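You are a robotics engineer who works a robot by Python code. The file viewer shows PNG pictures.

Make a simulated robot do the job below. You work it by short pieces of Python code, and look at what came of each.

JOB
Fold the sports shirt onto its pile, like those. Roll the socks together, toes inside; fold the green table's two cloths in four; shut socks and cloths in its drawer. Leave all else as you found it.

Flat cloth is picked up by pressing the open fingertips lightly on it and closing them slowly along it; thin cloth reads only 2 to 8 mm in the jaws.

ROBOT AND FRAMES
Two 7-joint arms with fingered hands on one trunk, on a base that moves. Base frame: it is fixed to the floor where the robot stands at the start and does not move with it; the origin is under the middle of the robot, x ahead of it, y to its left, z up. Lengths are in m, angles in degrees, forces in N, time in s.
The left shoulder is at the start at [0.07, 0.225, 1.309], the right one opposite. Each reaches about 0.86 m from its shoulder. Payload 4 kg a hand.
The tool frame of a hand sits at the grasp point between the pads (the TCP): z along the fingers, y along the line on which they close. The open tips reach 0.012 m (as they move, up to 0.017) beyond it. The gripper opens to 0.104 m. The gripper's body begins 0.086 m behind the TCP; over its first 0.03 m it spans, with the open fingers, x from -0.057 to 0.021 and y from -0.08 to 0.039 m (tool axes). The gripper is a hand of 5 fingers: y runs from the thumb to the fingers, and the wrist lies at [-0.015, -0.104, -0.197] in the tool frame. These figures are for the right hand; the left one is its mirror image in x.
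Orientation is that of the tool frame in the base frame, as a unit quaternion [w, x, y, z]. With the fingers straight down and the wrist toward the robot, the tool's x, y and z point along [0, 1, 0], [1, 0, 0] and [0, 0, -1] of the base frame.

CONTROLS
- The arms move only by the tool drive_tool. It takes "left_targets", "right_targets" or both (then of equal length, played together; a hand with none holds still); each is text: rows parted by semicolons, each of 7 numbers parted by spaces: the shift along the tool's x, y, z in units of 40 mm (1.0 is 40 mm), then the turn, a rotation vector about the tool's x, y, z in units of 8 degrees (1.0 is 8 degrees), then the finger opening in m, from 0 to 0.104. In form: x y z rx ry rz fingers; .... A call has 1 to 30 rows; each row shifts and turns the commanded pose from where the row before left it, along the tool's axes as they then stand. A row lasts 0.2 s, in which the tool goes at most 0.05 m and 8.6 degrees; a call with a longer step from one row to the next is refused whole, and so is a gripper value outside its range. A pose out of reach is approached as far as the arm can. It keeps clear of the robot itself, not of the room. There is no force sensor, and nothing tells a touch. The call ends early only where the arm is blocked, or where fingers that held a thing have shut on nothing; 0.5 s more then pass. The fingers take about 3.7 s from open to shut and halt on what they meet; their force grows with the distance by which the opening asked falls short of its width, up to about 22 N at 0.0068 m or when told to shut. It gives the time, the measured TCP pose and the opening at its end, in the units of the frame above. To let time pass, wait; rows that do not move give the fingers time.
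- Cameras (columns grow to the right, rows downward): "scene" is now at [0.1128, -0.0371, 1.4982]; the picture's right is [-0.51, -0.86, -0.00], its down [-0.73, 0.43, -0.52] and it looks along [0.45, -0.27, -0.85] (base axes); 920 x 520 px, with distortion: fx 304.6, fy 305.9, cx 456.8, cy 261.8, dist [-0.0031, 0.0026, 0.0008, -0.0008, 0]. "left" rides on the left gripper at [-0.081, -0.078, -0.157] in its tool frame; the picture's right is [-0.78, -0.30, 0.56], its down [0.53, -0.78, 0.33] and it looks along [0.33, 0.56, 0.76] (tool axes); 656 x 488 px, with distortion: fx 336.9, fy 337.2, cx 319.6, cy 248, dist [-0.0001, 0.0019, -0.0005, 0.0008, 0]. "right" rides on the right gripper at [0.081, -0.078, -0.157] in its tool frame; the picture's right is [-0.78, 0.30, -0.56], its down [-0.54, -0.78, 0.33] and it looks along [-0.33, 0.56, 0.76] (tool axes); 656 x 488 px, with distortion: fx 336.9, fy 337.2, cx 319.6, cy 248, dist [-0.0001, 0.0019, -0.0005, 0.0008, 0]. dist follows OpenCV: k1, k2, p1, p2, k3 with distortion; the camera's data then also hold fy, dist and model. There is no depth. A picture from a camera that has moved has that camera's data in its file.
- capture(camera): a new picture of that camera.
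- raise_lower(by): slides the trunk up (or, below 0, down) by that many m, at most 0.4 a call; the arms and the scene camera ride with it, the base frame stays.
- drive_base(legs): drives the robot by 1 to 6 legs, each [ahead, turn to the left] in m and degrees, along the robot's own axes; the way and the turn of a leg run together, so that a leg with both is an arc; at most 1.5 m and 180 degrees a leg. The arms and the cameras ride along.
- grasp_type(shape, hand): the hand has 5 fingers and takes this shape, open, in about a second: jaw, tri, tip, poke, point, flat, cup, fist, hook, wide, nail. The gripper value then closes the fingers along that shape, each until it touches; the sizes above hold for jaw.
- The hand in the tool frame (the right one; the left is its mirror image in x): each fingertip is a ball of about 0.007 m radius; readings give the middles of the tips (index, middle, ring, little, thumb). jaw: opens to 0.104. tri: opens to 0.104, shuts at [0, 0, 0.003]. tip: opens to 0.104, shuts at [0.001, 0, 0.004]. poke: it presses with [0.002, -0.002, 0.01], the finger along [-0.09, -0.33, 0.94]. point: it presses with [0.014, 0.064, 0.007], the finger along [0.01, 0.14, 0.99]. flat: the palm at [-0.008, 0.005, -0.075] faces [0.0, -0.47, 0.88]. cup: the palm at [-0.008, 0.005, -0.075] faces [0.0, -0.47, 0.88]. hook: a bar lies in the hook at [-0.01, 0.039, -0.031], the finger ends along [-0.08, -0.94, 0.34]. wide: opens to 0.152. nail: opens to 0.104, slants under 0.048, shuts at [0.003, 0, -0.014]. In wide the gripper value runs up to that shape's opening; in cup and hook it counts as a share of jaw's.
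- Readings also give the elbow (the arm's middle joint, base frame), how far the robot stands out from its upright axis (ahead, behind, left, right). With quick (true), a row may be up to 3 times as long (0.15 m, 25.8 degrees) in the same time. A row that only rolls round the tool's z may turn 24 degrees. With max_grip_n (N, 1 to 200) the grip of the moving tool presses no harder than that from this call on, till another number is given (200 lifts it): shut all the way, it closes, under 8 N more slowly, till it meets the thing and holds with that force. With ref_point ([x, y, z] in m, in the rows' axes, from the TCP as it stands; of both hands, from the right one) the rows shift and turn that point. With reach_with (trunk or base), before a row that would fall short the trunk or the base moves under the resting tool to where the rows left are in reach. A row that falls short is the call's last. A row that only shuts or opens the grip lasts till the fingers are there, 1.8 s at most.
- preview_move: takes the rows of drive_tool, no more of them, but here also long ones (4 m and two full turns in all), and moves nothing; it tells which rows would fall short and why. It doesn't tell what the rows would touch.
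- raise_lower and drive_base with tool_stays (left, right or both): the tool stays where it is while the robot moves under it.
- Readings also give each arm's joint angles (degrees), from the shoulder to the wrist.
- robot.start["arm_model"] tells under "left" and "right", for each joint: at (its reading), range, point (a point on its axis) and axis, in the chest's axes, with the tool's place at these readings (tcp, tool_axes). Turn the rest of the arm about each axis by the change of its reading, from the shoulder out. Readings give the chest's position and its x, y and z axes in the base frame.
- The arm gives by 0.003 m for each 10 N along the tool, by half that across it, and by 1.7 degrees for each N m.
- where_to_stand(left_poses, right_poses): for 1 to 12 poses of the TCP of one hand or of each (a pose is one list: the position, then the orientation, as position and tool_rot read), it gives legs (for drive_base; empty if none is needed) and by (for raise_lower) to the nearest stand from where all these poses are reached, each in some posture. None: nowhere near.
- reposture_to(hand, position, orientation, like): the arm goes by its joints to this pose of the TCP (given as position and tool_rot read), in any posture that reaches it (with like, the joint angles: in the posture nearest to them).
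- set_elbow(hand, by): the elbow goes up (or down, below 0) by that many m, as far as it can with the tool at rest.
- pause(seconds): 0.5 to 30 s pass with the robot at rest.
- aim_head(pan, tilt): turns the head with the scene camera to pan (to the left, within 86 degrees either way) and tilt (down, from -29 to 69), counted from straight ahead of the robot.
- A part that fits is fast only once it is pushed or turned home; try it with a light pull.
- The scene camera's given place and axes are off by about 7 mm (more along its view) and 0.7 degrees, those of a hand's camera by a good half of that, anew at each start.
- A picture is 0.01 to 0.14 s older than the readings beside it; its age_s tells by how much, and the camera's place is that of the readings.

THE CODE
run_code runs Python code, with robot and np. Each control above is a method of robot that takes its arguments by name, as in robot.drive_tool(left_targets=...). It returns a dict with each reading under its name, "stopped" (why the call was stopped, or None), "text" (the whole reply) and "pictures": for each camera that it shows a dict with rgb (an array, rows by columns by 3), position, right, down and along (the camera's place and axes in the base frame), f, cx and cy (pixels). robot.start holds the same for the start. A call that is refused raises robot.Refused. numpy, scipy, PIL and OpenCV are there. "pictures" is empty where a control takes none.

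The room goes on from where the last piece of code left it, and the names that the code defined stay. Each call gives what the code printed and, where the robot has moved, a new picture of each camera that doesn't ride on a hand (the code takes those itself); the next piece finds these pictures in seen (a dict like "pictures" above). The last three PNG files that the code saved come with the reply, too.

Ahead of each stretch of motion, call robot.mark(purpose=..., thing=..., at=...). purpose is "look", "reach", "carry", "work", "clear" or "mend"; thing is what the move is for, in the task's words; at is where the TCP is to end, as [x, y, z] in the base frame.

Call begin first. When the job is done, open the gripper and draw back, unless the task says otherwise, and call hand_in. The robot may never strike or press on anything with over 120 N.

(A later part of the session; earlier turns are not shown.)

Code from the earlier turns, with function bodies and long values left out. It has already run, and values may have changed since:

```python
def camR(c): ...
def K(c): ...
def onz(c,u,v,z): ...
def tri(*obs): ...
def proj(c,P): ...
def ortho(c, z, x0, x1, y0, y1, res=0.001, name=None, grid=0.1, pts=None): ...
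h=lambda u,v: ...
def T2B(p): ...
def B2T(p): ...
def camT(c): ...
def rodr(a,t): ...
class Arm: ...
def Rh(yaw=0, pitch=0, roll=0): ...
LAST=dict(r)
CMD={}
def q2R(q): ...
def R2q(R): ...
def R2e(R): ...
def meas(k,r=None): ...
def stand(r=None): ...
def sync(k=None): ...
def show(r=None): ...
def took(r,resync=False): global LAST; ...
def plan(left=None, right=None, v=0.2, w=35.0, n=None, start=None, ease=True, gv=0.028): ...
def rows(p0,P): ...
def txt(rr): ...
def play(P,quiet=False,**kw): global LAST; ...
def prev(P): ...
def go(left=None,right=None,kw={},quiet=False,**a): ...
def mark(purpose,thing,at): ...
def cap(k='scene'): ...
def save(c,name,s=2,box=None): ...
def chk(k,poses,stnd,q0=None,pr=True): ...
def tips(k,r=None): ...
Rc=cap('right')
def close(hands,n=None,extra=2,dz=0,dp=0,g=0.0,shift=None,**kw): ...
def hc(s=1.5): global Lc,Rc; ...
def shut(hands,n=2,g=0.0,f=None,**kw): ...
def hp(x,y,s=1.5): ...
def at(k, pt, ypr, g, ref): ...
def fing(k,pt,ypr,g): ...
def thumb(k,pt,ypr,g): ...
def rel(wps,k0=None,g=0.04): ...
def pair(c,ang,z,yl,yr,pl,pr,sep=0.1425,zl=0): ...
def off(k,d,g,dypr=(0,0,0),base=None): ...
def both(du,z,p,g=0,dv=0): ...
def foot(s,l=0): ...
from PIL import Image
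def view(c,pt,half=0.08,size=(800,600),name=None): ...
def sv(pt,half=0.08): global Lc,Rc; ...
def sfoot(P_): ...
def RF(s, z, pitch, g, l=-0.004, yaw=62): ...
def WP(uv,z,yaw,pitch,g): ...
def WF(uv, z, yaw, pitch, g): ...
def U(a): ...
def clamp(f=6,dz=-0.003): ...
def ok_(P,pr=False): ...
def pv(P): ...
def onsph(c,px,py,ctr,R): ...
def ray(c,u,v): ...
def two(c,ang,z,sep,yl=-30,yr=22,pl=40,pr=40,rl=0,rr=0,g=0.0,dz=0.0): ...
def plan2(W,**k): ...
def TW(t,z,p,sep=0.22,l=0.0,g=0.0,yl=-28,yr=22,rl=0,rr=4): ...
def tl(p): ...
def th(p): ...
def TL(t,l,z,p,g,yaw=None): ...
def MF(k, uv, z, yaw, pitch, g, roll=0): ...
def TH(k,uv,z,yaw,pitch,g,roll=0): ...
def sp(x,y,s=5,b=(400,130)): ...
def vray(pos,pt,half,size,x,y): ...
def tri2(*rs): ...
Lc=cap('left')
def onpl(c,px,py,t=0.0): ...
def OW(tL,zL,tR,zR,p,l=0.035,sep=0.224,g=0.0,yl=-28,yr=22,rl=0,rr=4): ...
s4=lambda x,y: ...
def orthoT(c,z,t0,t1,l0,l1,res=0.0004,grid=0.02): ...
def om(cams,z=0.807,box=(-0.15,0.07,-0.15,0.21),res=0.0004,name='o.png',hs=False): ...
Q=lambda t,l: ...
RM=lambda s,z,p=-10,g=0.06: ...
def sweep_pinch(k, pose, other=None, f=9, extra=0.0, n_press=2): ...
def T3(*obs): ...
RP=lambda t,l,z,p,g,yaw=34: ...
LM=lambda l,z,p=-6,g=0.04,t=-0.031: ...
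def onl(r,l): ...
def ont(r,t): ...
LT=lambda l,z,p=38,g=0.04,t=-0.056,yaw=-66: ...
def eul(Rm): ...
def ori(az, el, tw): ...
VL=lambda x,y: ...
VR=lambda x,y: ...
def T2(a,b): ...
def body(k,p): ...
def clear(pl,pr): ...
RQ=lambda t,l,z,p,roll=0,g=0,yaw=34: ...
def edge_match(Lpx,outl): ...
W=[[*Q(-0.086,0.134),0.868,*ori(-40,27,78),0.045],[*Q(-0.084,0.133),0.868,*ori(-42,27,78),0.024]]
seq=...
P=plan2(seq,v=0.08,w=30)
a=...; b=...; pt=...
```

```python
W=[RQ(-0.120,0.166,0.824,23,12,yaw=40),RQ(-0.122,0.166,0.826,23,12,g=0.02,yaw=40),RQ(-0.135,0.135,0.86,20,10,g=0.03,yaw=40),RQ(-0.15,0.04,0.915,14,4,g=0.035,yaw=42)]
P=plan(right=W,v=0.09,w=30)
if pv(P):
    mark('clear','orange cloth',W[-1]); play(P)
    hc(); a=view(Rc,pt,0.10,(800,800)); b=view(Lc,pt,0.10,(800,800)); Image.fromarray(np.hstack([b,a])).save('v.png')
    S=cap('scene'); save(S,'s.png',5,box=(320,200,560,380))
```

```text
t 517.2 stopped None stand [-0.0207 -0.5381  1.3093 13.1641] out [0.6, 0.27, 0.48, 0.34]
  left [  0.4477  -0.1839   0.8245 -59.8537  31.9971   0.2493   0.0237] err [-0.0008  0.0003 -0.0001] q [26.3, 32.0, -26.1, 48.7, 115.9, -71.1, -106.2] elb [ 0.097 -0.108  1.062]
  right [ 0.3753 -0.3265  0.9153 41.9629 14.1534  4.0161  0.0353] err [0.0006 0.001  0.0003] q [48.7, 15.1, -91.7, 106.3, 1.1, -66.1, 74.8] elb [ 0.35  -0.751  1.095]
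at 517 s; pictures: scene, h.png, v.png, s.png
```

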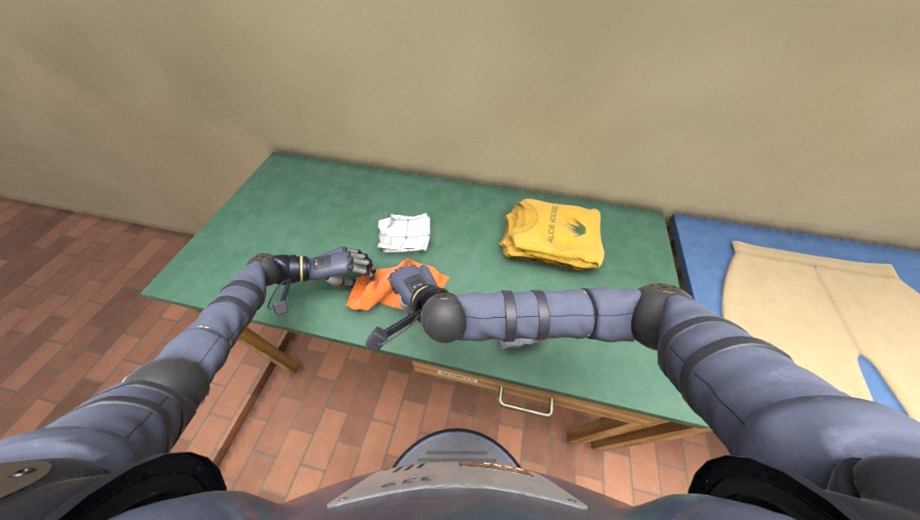

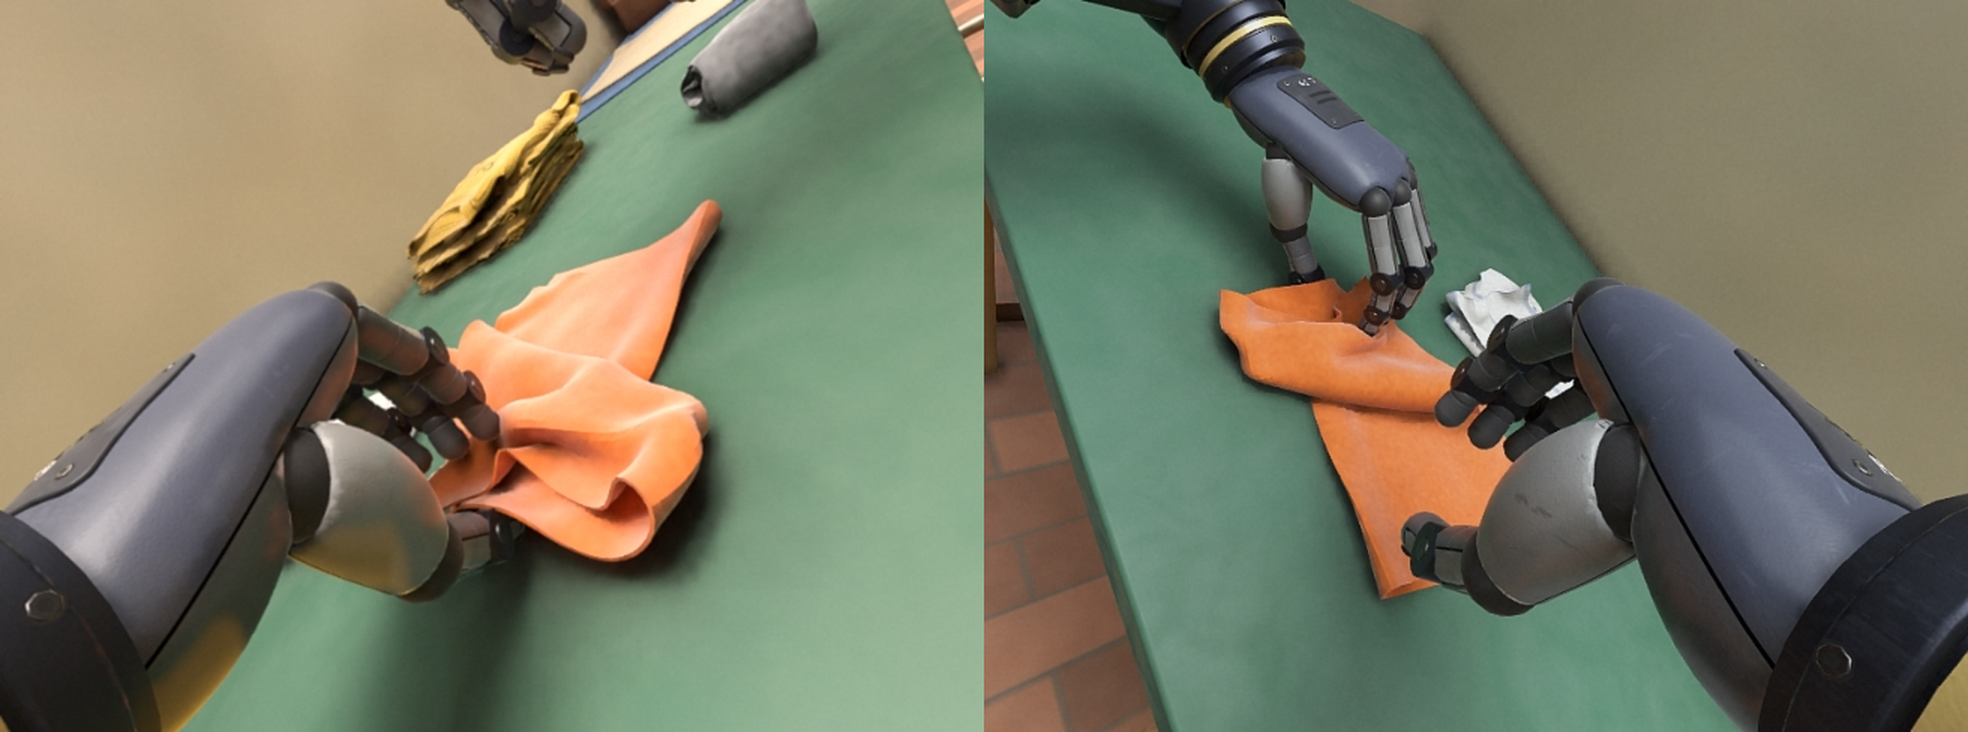

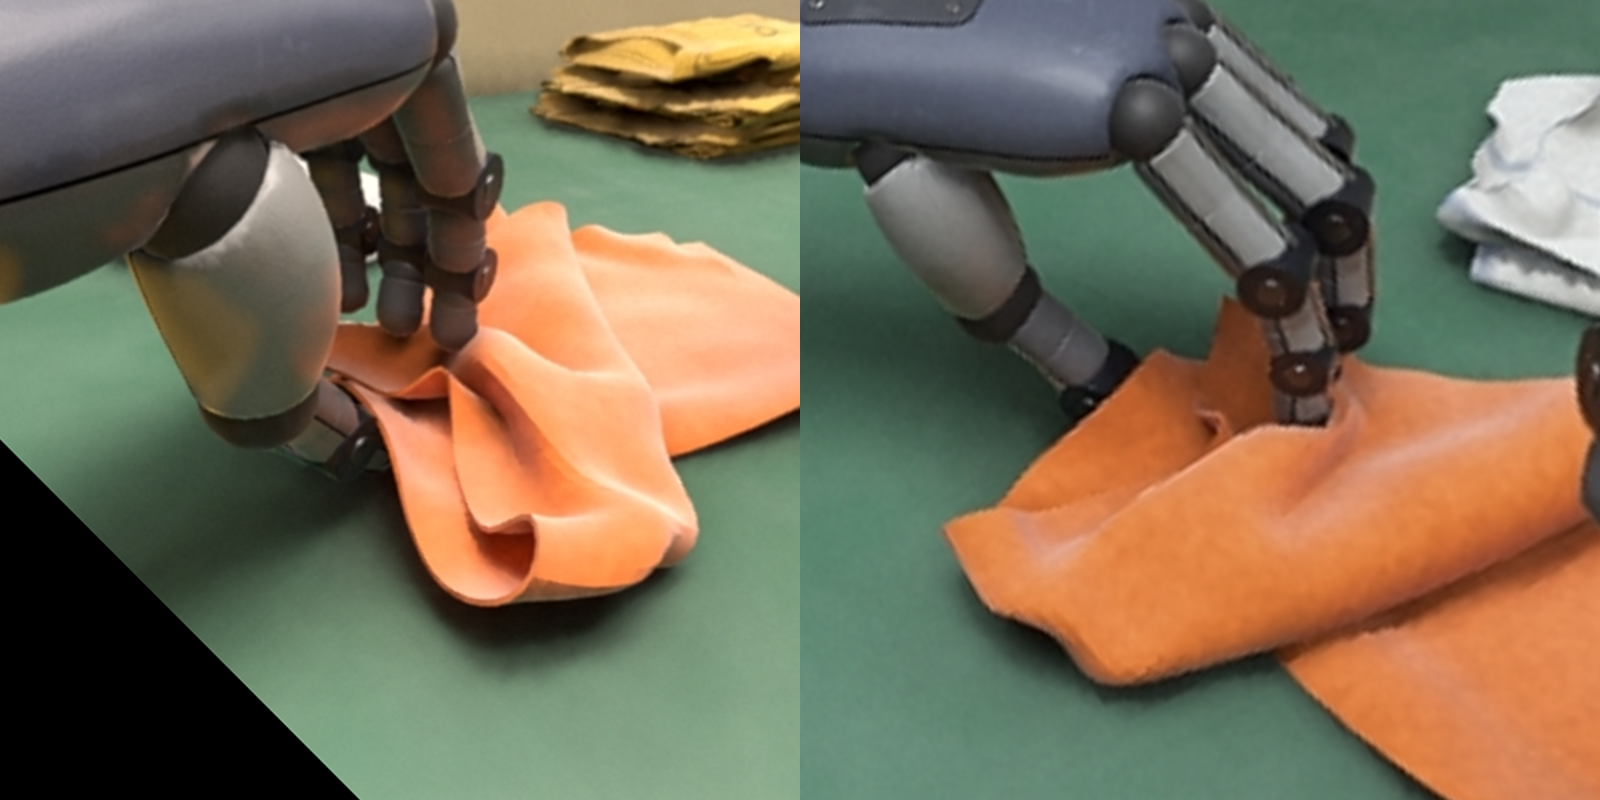

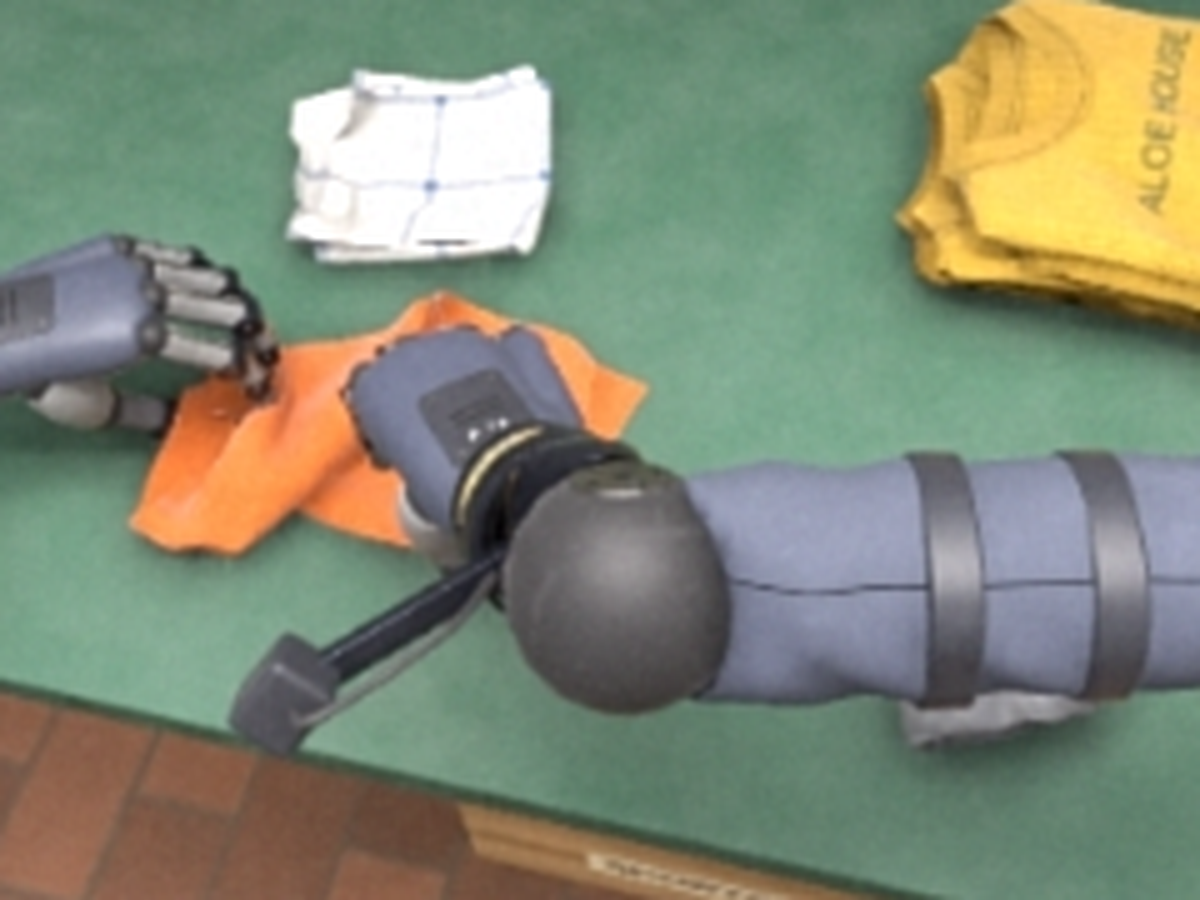

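```python
def onzr(r,z):
    o,d=r; q=o+d*(z-o[2])/d[2]; return tl(q)
for nm,px in dict(B2=(1225,297),edge=(1158,350),e2=(1205,355),A=(945,524),kink=(1205,410)).items(): print(nm,[onzr(VR(*px),z) for z in (0.805,0.815,0.825,0.835)])
print('A',T2(VL(533,517),VR(945,524)),'kink',T2(VL(445,370),VR(1205,410)))
print('cams',tl(Lc['position']),Lc['position'][2],tl(Rc['position']),Rc['position'][2])
print([np.r_[tl(p),p[2].round(4)] for p in tips('left')])
p2=np.r_[Q(-0.015,0.18),0.815]
Image.fromarray(np.hstack([view(Lc,p2,0.05,(660,660)),view(Rc,p2,0.05,(660,660)),view(S,p2,0.05,(660,660))])).save('v.png')
```

```text
B2 [array([0.0083, 0.1922]), array([-0.0034,  0.1864]), array([-0.0152,  0.1806]), array([-0.0269,  0.1748])]
edge [array([-0.0218,  0.1978]), array([-0.0324,  0.1918]), array([-0.0429,  0.1858]), array([-0.0535,  0.1797])]
e2 [array([-0.0177,  0.1853]), array([-0.0284,  0.1797]), array([-0.0391,  0.1742]), array([-0.0499,  0.1687])]
A [array([-0.1036,  0.2116]), array([-0.1109,  0.2051]), array([-0.1181,  0.1985]), array([-0.1254,  0.1919])]
kink [array([-0.0379,  0.1748]), array([-0.0478,  0.1697]), array([-0.0577,  0.1646]), array([-0.0676,  0.1595])]
A (array([-0.1146,  0.1971,  0.8303]), [0.0059, 0.0059]) kink (array([-0.0597,  0.1633,  0.8286]), [0.0012, 0.0012])
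cams [-0.1643  0.2817] 0.9155999999999999 [-0.2839  0.0481] 1.0534999999999999
[array([-0.0453,  0.1425,  0.8312]), array([-0.0295,  0.1472,  0.831 ]), array([-0.0132,  0.1541,  0.8342]), array([-0.0001,  0.1619,  0.8466]), array([-0.0486,  0.1764,  0.8118])]
at 517 s; pictures: v.png
```

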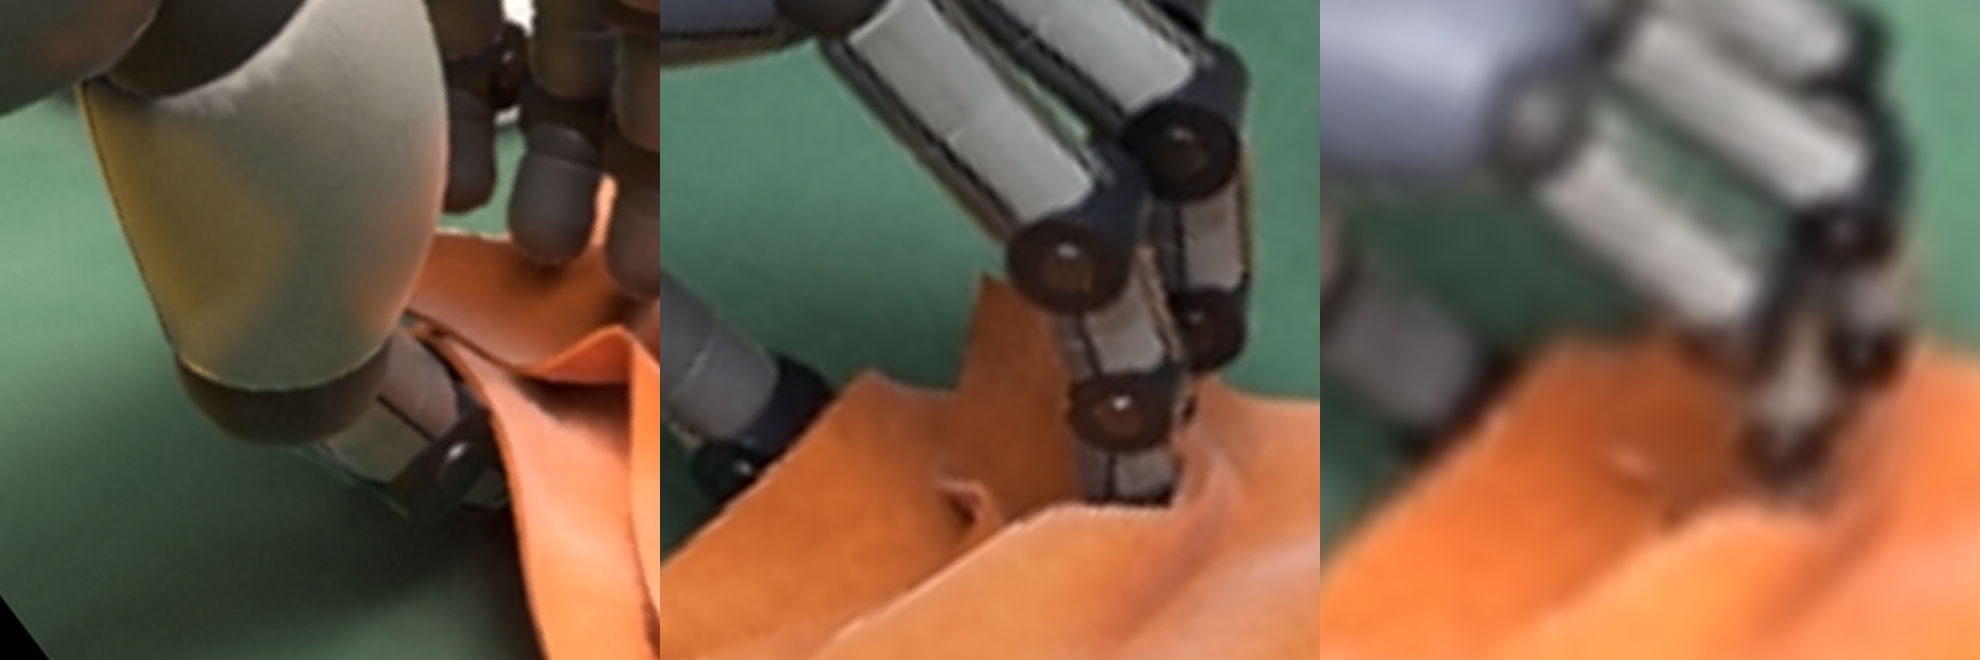

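```python
p=[*Q(-0.036,0.155),0.8245,-60,32,0,0.024]
rows_=[list((CMD['left']+np.array(p))/2),p]+[p[:6]+[0.0]]*2
mark('reach','orange cloth',p); play(dict(left=np.array(rows_)),quiet=True,max_grip_n=7.5); print(LAST['left_fingertips'])
hc(); a=view(Lc,np.r_[Q(-0.04,0.16),0.825],0.07,(700,700))
Wl=[[*Q(-0.038,0.155),0.87,-58,32,0,0],[*Q(-0.045,0.13),0.97,-45,32,-5,0],[*Q(-0.05,0.095),1.07,-30,32,-12,0],[*Q(-0.04,0.08),1.15,-20,32,-18,0]]
Wr=[[*Q(-0.145,-0.02),0.93,44,14,8,0.035],[*Q(-0.13,-0.08),0.98,42,16,15,0.035],[*Q(-0.11,-0.11),1.03,38,18,22,0.035],[*Q(-0.09,-0.12),1.06,34,20,28,0.035]]
chk('left',Wl,stand()); chk('right',Wr,stand())
P=plan(left=Wl,right=Wr,v=0.16,w=30)
if pv(P):
    mark('work','orange cloth',Wl[-1]); play(P); print(LAST['left_fingertips'])
    pt=np.r_[Q(-0.04,0.06),1.06]
    hc(); b=view(Rc,pt,0.15,(700,700)); S=cap('scene'); c=view(S,pt,0.15,(700,700)); Image.fromarray(np.hstack([a,b,c])).save('v.png')
```

```text
[[-0.0067, 0.0052, 0.0042], [0.0107, 0.0062, 0.0049], [0.0278, 0.0, 0.0013], [0.0415, 0.0021, -0.0123], [0.0005, -0.0097, 0.004]]
left [  0.4556  -0.1888   0.87   -58.      32.       0.    ] err 0.000 0.0 d 0.571 [ 21.  30. -13.  62. 103. -73. -94.] elb [ 0.08 -0.12  1.05]
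left [  0.4549  -0.2147   0.97   -45.      32.      -5.    ] err 0.000 0.0 d 0.482 [ 14.  34.  -8.  90.  96. -63. -63.] elb [ 0.04 -0.11  1.05]
left [  0.4585  -0.2499   1.07   -30.      32.     -12.    ] err 0.000 0.0 d 0.403 [ 15.  39.  -9. 109.  83. -54. -27.] elb [ 0.03 -0.08  1.07]
left [  0.4718  -0.2621   1.15   -20.      32.     -18.    ] err 0.000 0.0 d 0.376 [ 25.  42. -12. 116.  75. -54.  -2.] elb [ 0.06 -0.06  1.09]
right [ 0.3941 -0.3845  0.93   44.     14.      8.    ] err 0.000 0.0 d 0.380 [ 42.  28. -81. 114.   7. -57.  63.] elb [ 0.33 -0.83  1.09]
right [ 0.4232 -0.4391  0.98   42.     16.     15.    ] err 0.000 0.0 d 0.347 [ 41.  41. -71. 122.  19. -49.  59.] elb [ 0.32 -0.9   1.12]
right [ 0.4499 -0.4633  1.03   38.     18.     22.    ] err 0.000 0.0 d 0.338 [ 43.  48. -64. 124.  31. -43.  57.] elb [ 0.31 -0.93  1.14]
right [ 0.4717 -0.4682  1.06   34.     20.     28.    ] err 0.000 0.0 d 0.344 [ 42.  49. -59. 122.  37. -39.  57.] elb [ 0.31 -0.94  1.15]
t 523.0 stopped None stand [-0.0206 -0.5381  1.3091 13.1641] out [0.59, 0.27, 0.58, 0.54]
  left [  0.471   -0.262    1.1505 -20.0321  32.3886 -18.1365   0.    ] err [-0.0008  0.      0.0005] q [34.7, 58.8, -32.5, 115.7, 82.5, -35.5, 2.6] elb [ 0.047 -0.007  1.171]
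  right [ 0.4721 -0.467   1.0606 34.0418 19.8974 27.7653  0.0353] err [0.0004 0.0012 0.0006] q [60.6, 53.2, -81.0, 122.4, 27.7, -32.5, 75.5] elb [ 0.339 -0.944  1.207]
[[-0.0067, 0.0052, 0.0042], [0.0107, 0.0062, 0.0049], [0.0278, 0.0, 0.0013], [0.0415, 0.0021, -0.0123], [-0.0004, -0.0088, 0.004]]
at 524 s; pictures: scene, h.png
```

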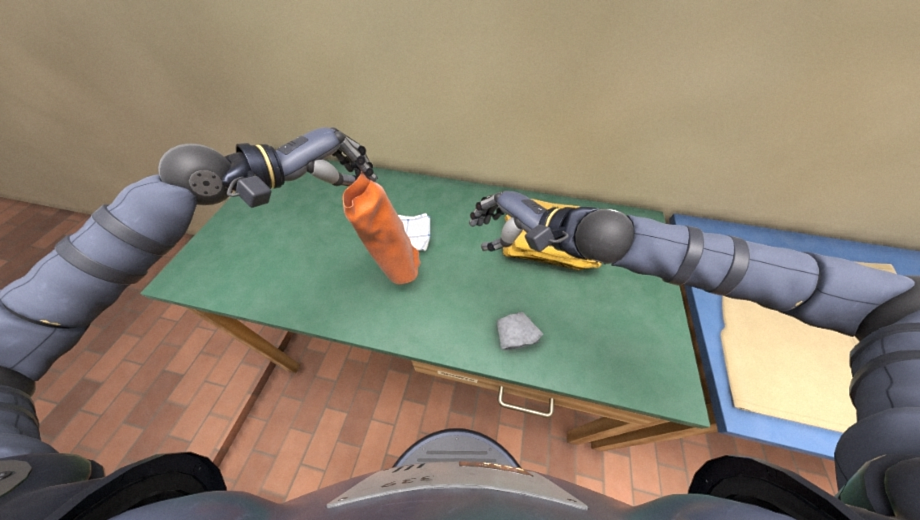

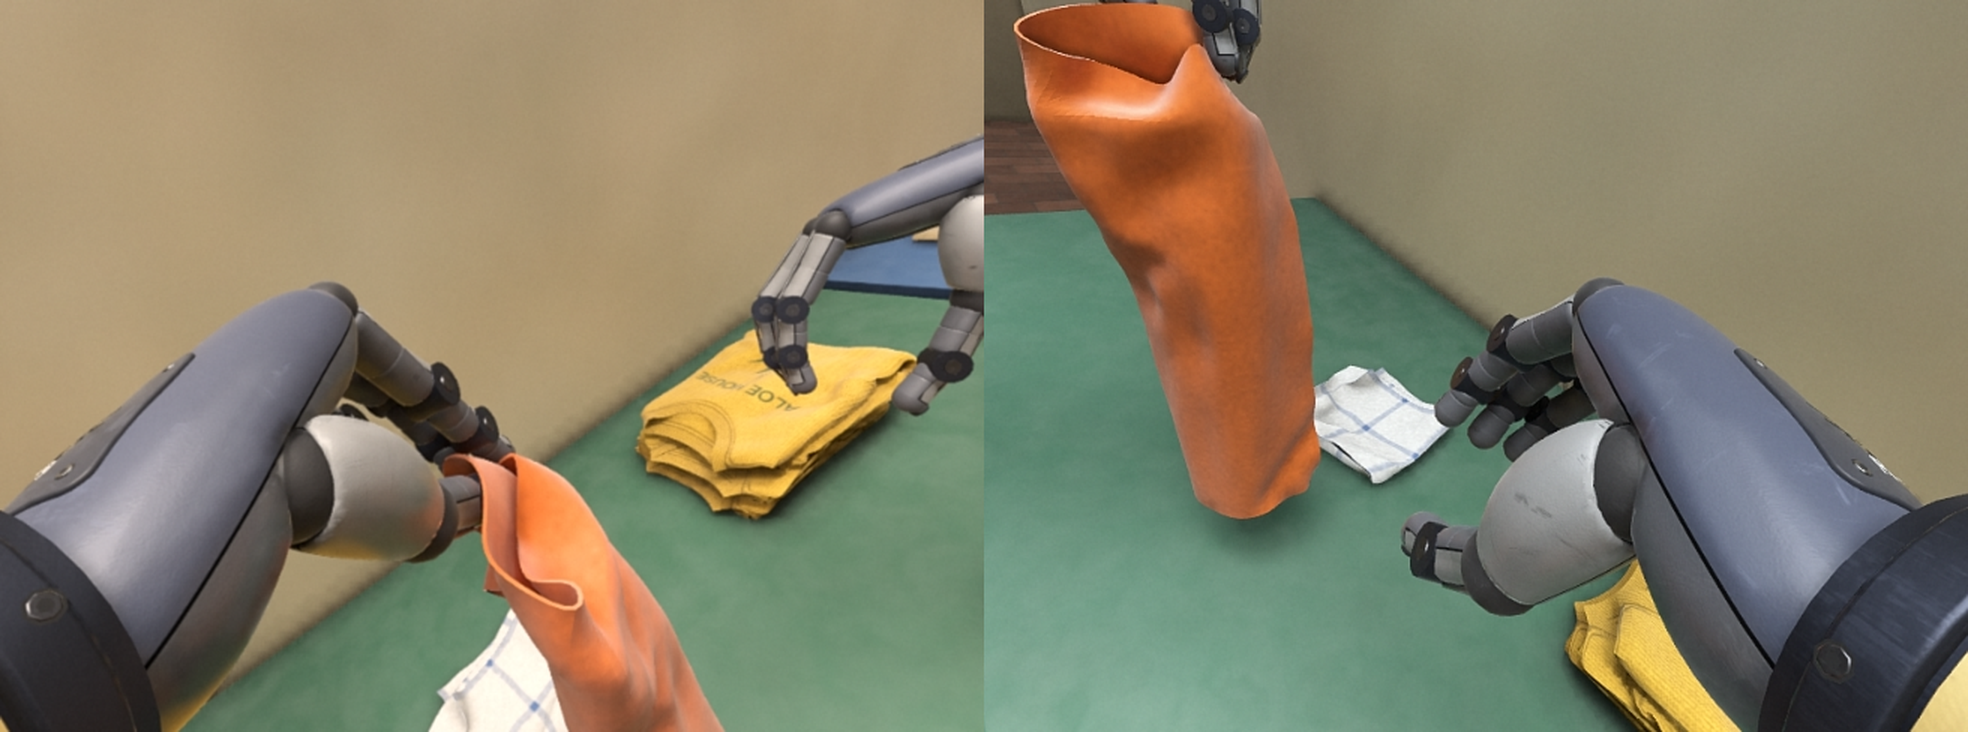

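```python
pt=np.r_[Q(-0.06,0.07),1.12]
Image.fromarray(np.hstack([view(Lc,pt,0.08,(660,760)),view(Rc,pt,0.08,(660,760)),view(S,pt,0.08,(660,760))])).save('v2.png')
save(S,'s.png',7,box=(290,130,450,300))
print([np.r_[tl(p),p[2].round(4)] for p in tips('left')])
print('cams',tl(Lc['position']),Lc['position'][2],tl(Rc['position']),Rc['position'][2],tl(S['position']))
```

```text
[array([-0.0406,  0.0709,  1.1517]), array([-0.0281,  0.0821,  1.1471]), array([-0.0219,  0.0988,  1.1421]), array([-0.0146,  0.1147,  1.1506]), array([-0.0462,  0.082 ,  1.1427])]
cams [-0.1885  0.1455] 1.2556999999999998 [-0.2143 -0.1665] 1.1999999999999997 [-0.4577 -0.0704]
at 524 s; pictures: v2.png, s.png
```

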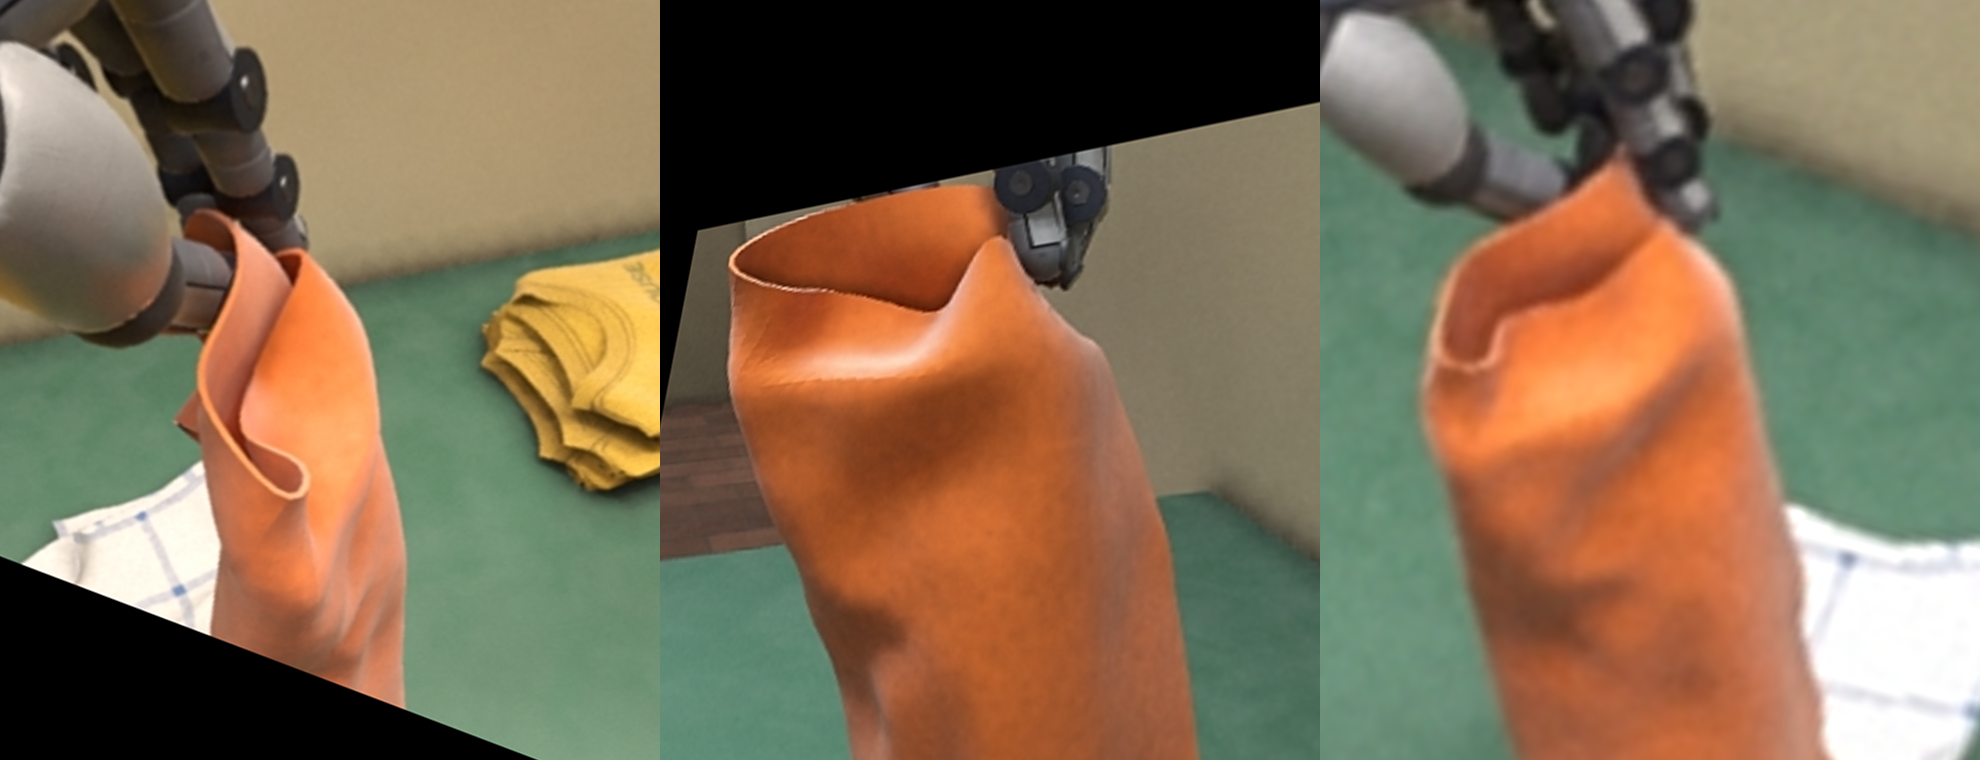

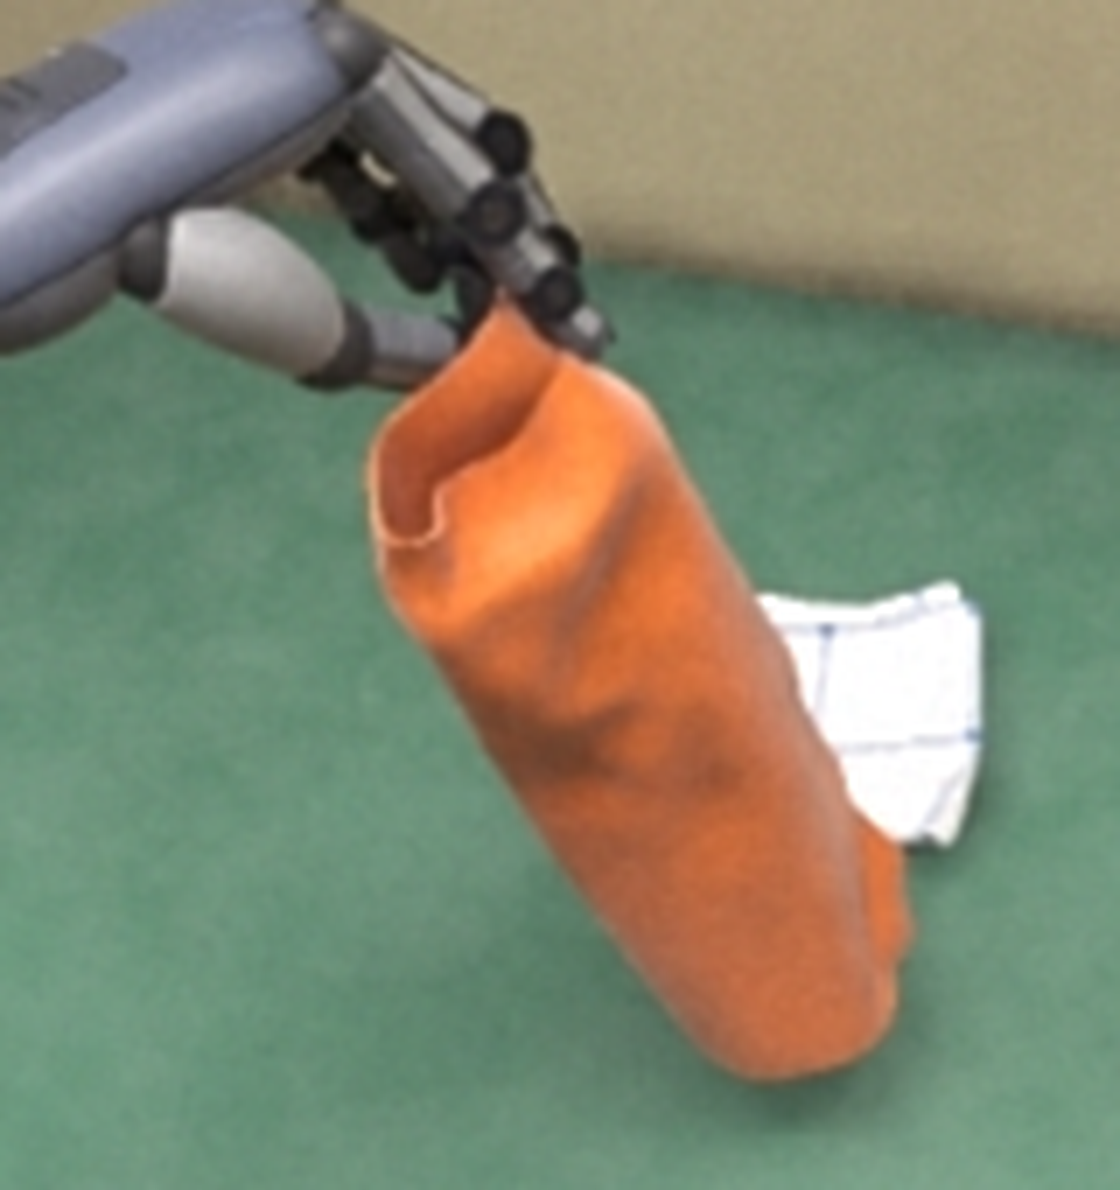

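```python
V3=lambda c,x,y,i: vray(c['position'],pt,0.08,(660,760),x-660*i,y)
p,e=tri2(V3(Lc,292,497,0),V3(Rc,733,262,1),V3(S,1470,368,2)); print('A',p,tl(p),e, 'az',np.degrees(np.arctan2(*(p[:2]-meas('left')[:2])[::-1])),np.linalg.norm(p-meas('left')[:3]))
Lh=[0.52,-0.335,1.15,35,22,-30,0]
Rp=[0.475,-0.50,1.15,*ori(82,28,-72),0.04]; print(np.round(Rp,2))
print(clear(Lh,Rp), clear(Lh,[0.50,-0.41,1.125,*ori(82,28,-72),0.04]))
chk('left',[Lh],stand()); chk('right',[Rp,[0.50,-0.41,1.125,*ori(82,28,-72),0.04]],stand())
P=plan(left=[Lh],right=[Rp],v=0.12,w=30); print(pv(P))
```

```text
A [ 0.4014 -0.2567  1.1493] [-0.107   0.1022] [0.0039, 0.0039, 0.0068] az 175.63623406863775 0.06980291917943635
[ 0.48 -0.5   1.15  0.67 15.83 60.79  0.04]
([(np.float64(0.13), 'thenar', 'idx'), (np.float64(0.133), 'thenar', 'th')], (np.float64(1.137), 'th')) ([(np.float64(0.049), 'th', 'idx'), (np.float64(0.052), 'idx', 'idx')], (np.float64(1.137), 'th'))
left [  0.52   -0.335   1.15   35.     22.    -30.   ] err 0.000 0.0 d 0.335 [ 36.  21. -38. 124.  -1. -87.  71.] elb [ 0.16 -0.16  1.07]
right [ 0.475  -0.5     1.15    0.6731 15.8337 60.7916] err 0.000 0.0 d 0.284 [ 24.  52. -40. 135.  13. -40. 103.] elb [ 0.26 -0.96  1.12]
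right [ 0.5    -0.41    1.125   0.6731 15.8337 60.7916] err 0.000 0.0 d 0.345 [ 26.  29. -42. 122.   9. -45.  91.] elb [ 0.27 -0.85  1.05]
True
at 526 s; pictures: scene
```

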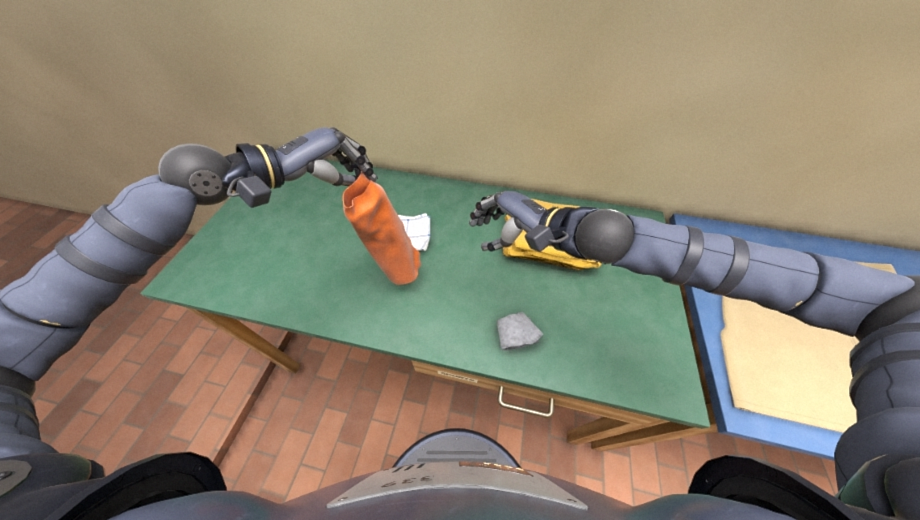

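```python
pt=np.r_[Q(-0.04,0.08),0.93]
Image.fromarray(np.hstack([view(Rc,pt,0.10,(900,800)),view(S,pt,0.10,(900,800))])).save('v3.png')
print(T3(hp(1310,490),(S,290+885/7,130+1000/7)))
print(T3(hp(1197,500),(S,290+740/7,130+1070/7)))
```

```text
(array([-0.0172,  0.0308,  0.8377]), [0.0073, 0.0073])
(array([-0.0828,  0.069 ,  0.8719]), [0.0063, 0.0063])
at 526 s; pictures: v3.png
```

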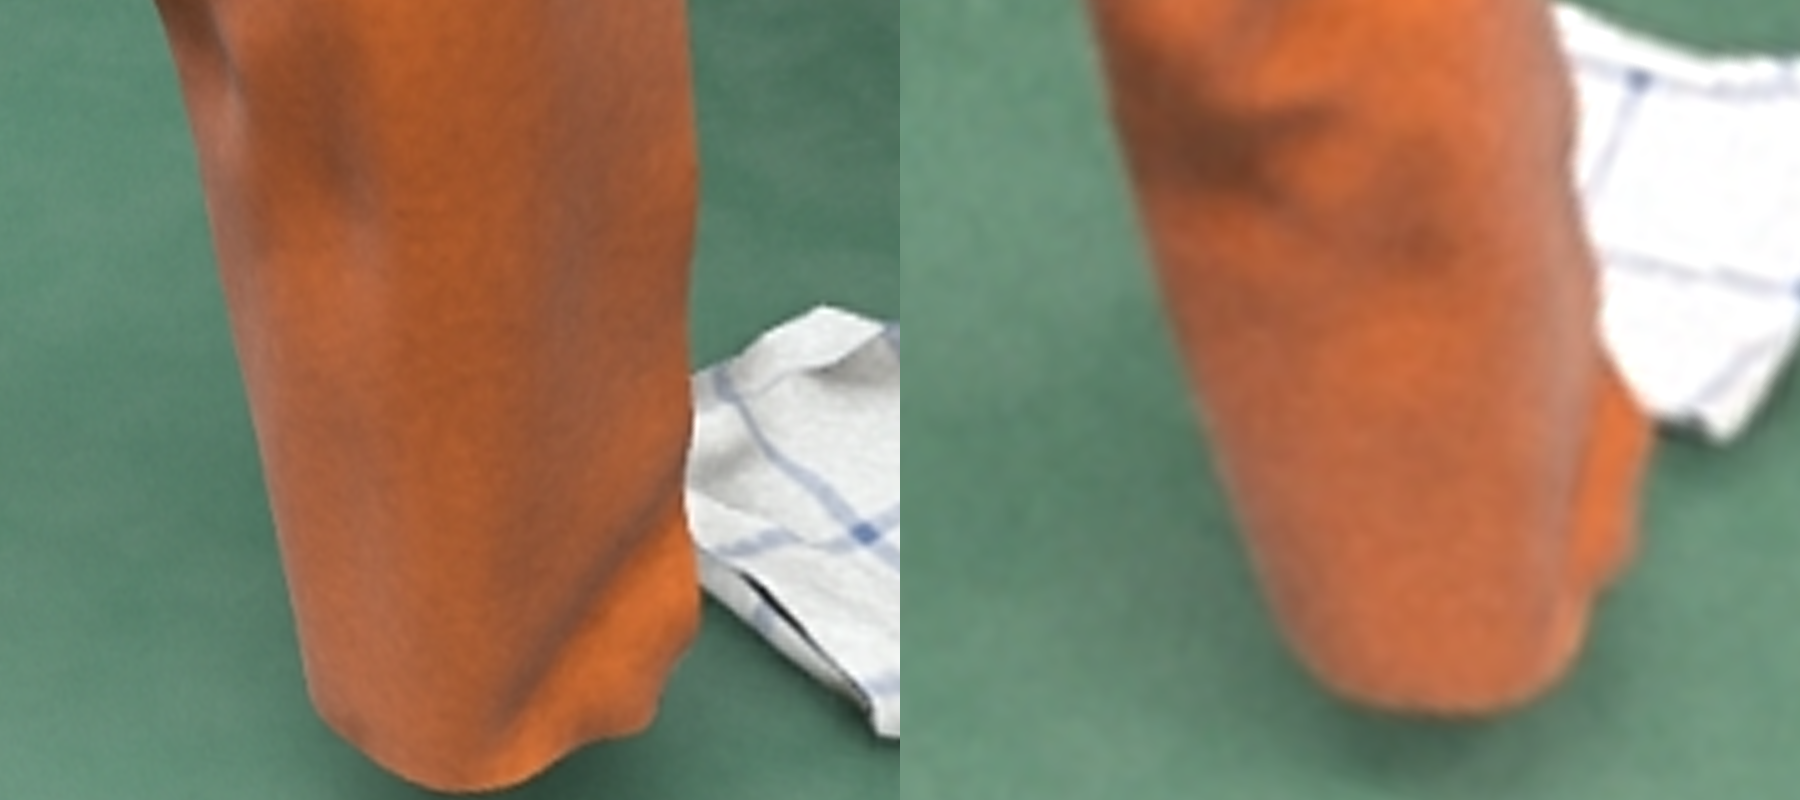

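```python
Lh=[*Q(-0.055,-0.05),1.135,-62,32,0,0]
Rp=[*Q(-0.03,-0.27),0.965,62,28,5,0.05]
print(clear(Lh,Rp)); chk('left',[Lh],stand()); chk('right',[Rp],stand())
P=plan(left=[Lh],right=[Rp],v=0.12,w=28)
if pv(P):
    mark('work','orange cloth',Lh); play(P); print(LAST['left_fingertips'])
    pt=np.r_[Q(-0.055,-0.05),0.97]
    hc(); S=cap('scene'); Image.fromarray(np.hstack([view(Rc,pt,0.13,(800,1100)),view(S,pt,0.13,(800,1100))])).save('v.png')
```

```text
([(np.float64(0.208), 'idx', 'pip'), (np.float64(0.217), 'th', 'pip')], (np.float64(1.12), 'th'))
left [  0.4887  -0.3918   1.135  -62.      32.       0.    ] err 0.000 0.0 d 0.429 [ 46.  36. -40. 103.  94. -54. -35.] elb [ 0.16 -0.08  1.13]
right [ 0.5662 -0.5992  0.965  62.     28.      5.    ] err 0.000 0.0 d 0.467 [  73.   60. -107.   94.    8.   14.   67.] elb [ 0.33 -0.97  1.25]
t 528.6 stopped None stand [-0.0205 -0.5381  1.3091 13.1641] out [0.62, 0.27, 0.49, 0.57]
  left [  0.4888  -0.3916   1.1345 -62.1281  31.9902  -0.0068   0.    ] err [ 0.0001  0.0002 -0.0005] q [47.4, 37.0, -42.3, 103.2, 95.3, -52.3, -35.0] elb [ 0.157 -0.072  1.136]
  right [ 0.5668 -0.5992  0.9651 62.2116 28.0474  4.7174  0.0491] err [0.0006 0.     0.0001] q [81.8, 58.1, -119.5, 93.8, 31.6, 16.2, 47.8] elb [ 0.341 -0.963  1.272]
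[[-0.0067, 0.0052, 0.0042], [0.0107, 0.0062, 0.0049], [0.0278, 0.0, 0.0013], [0.0415, 0.0021, -0.0123], [-0.0004, -0.0088, 0.004]]
at 529 s; pictures: scene, h.png, v.png
```

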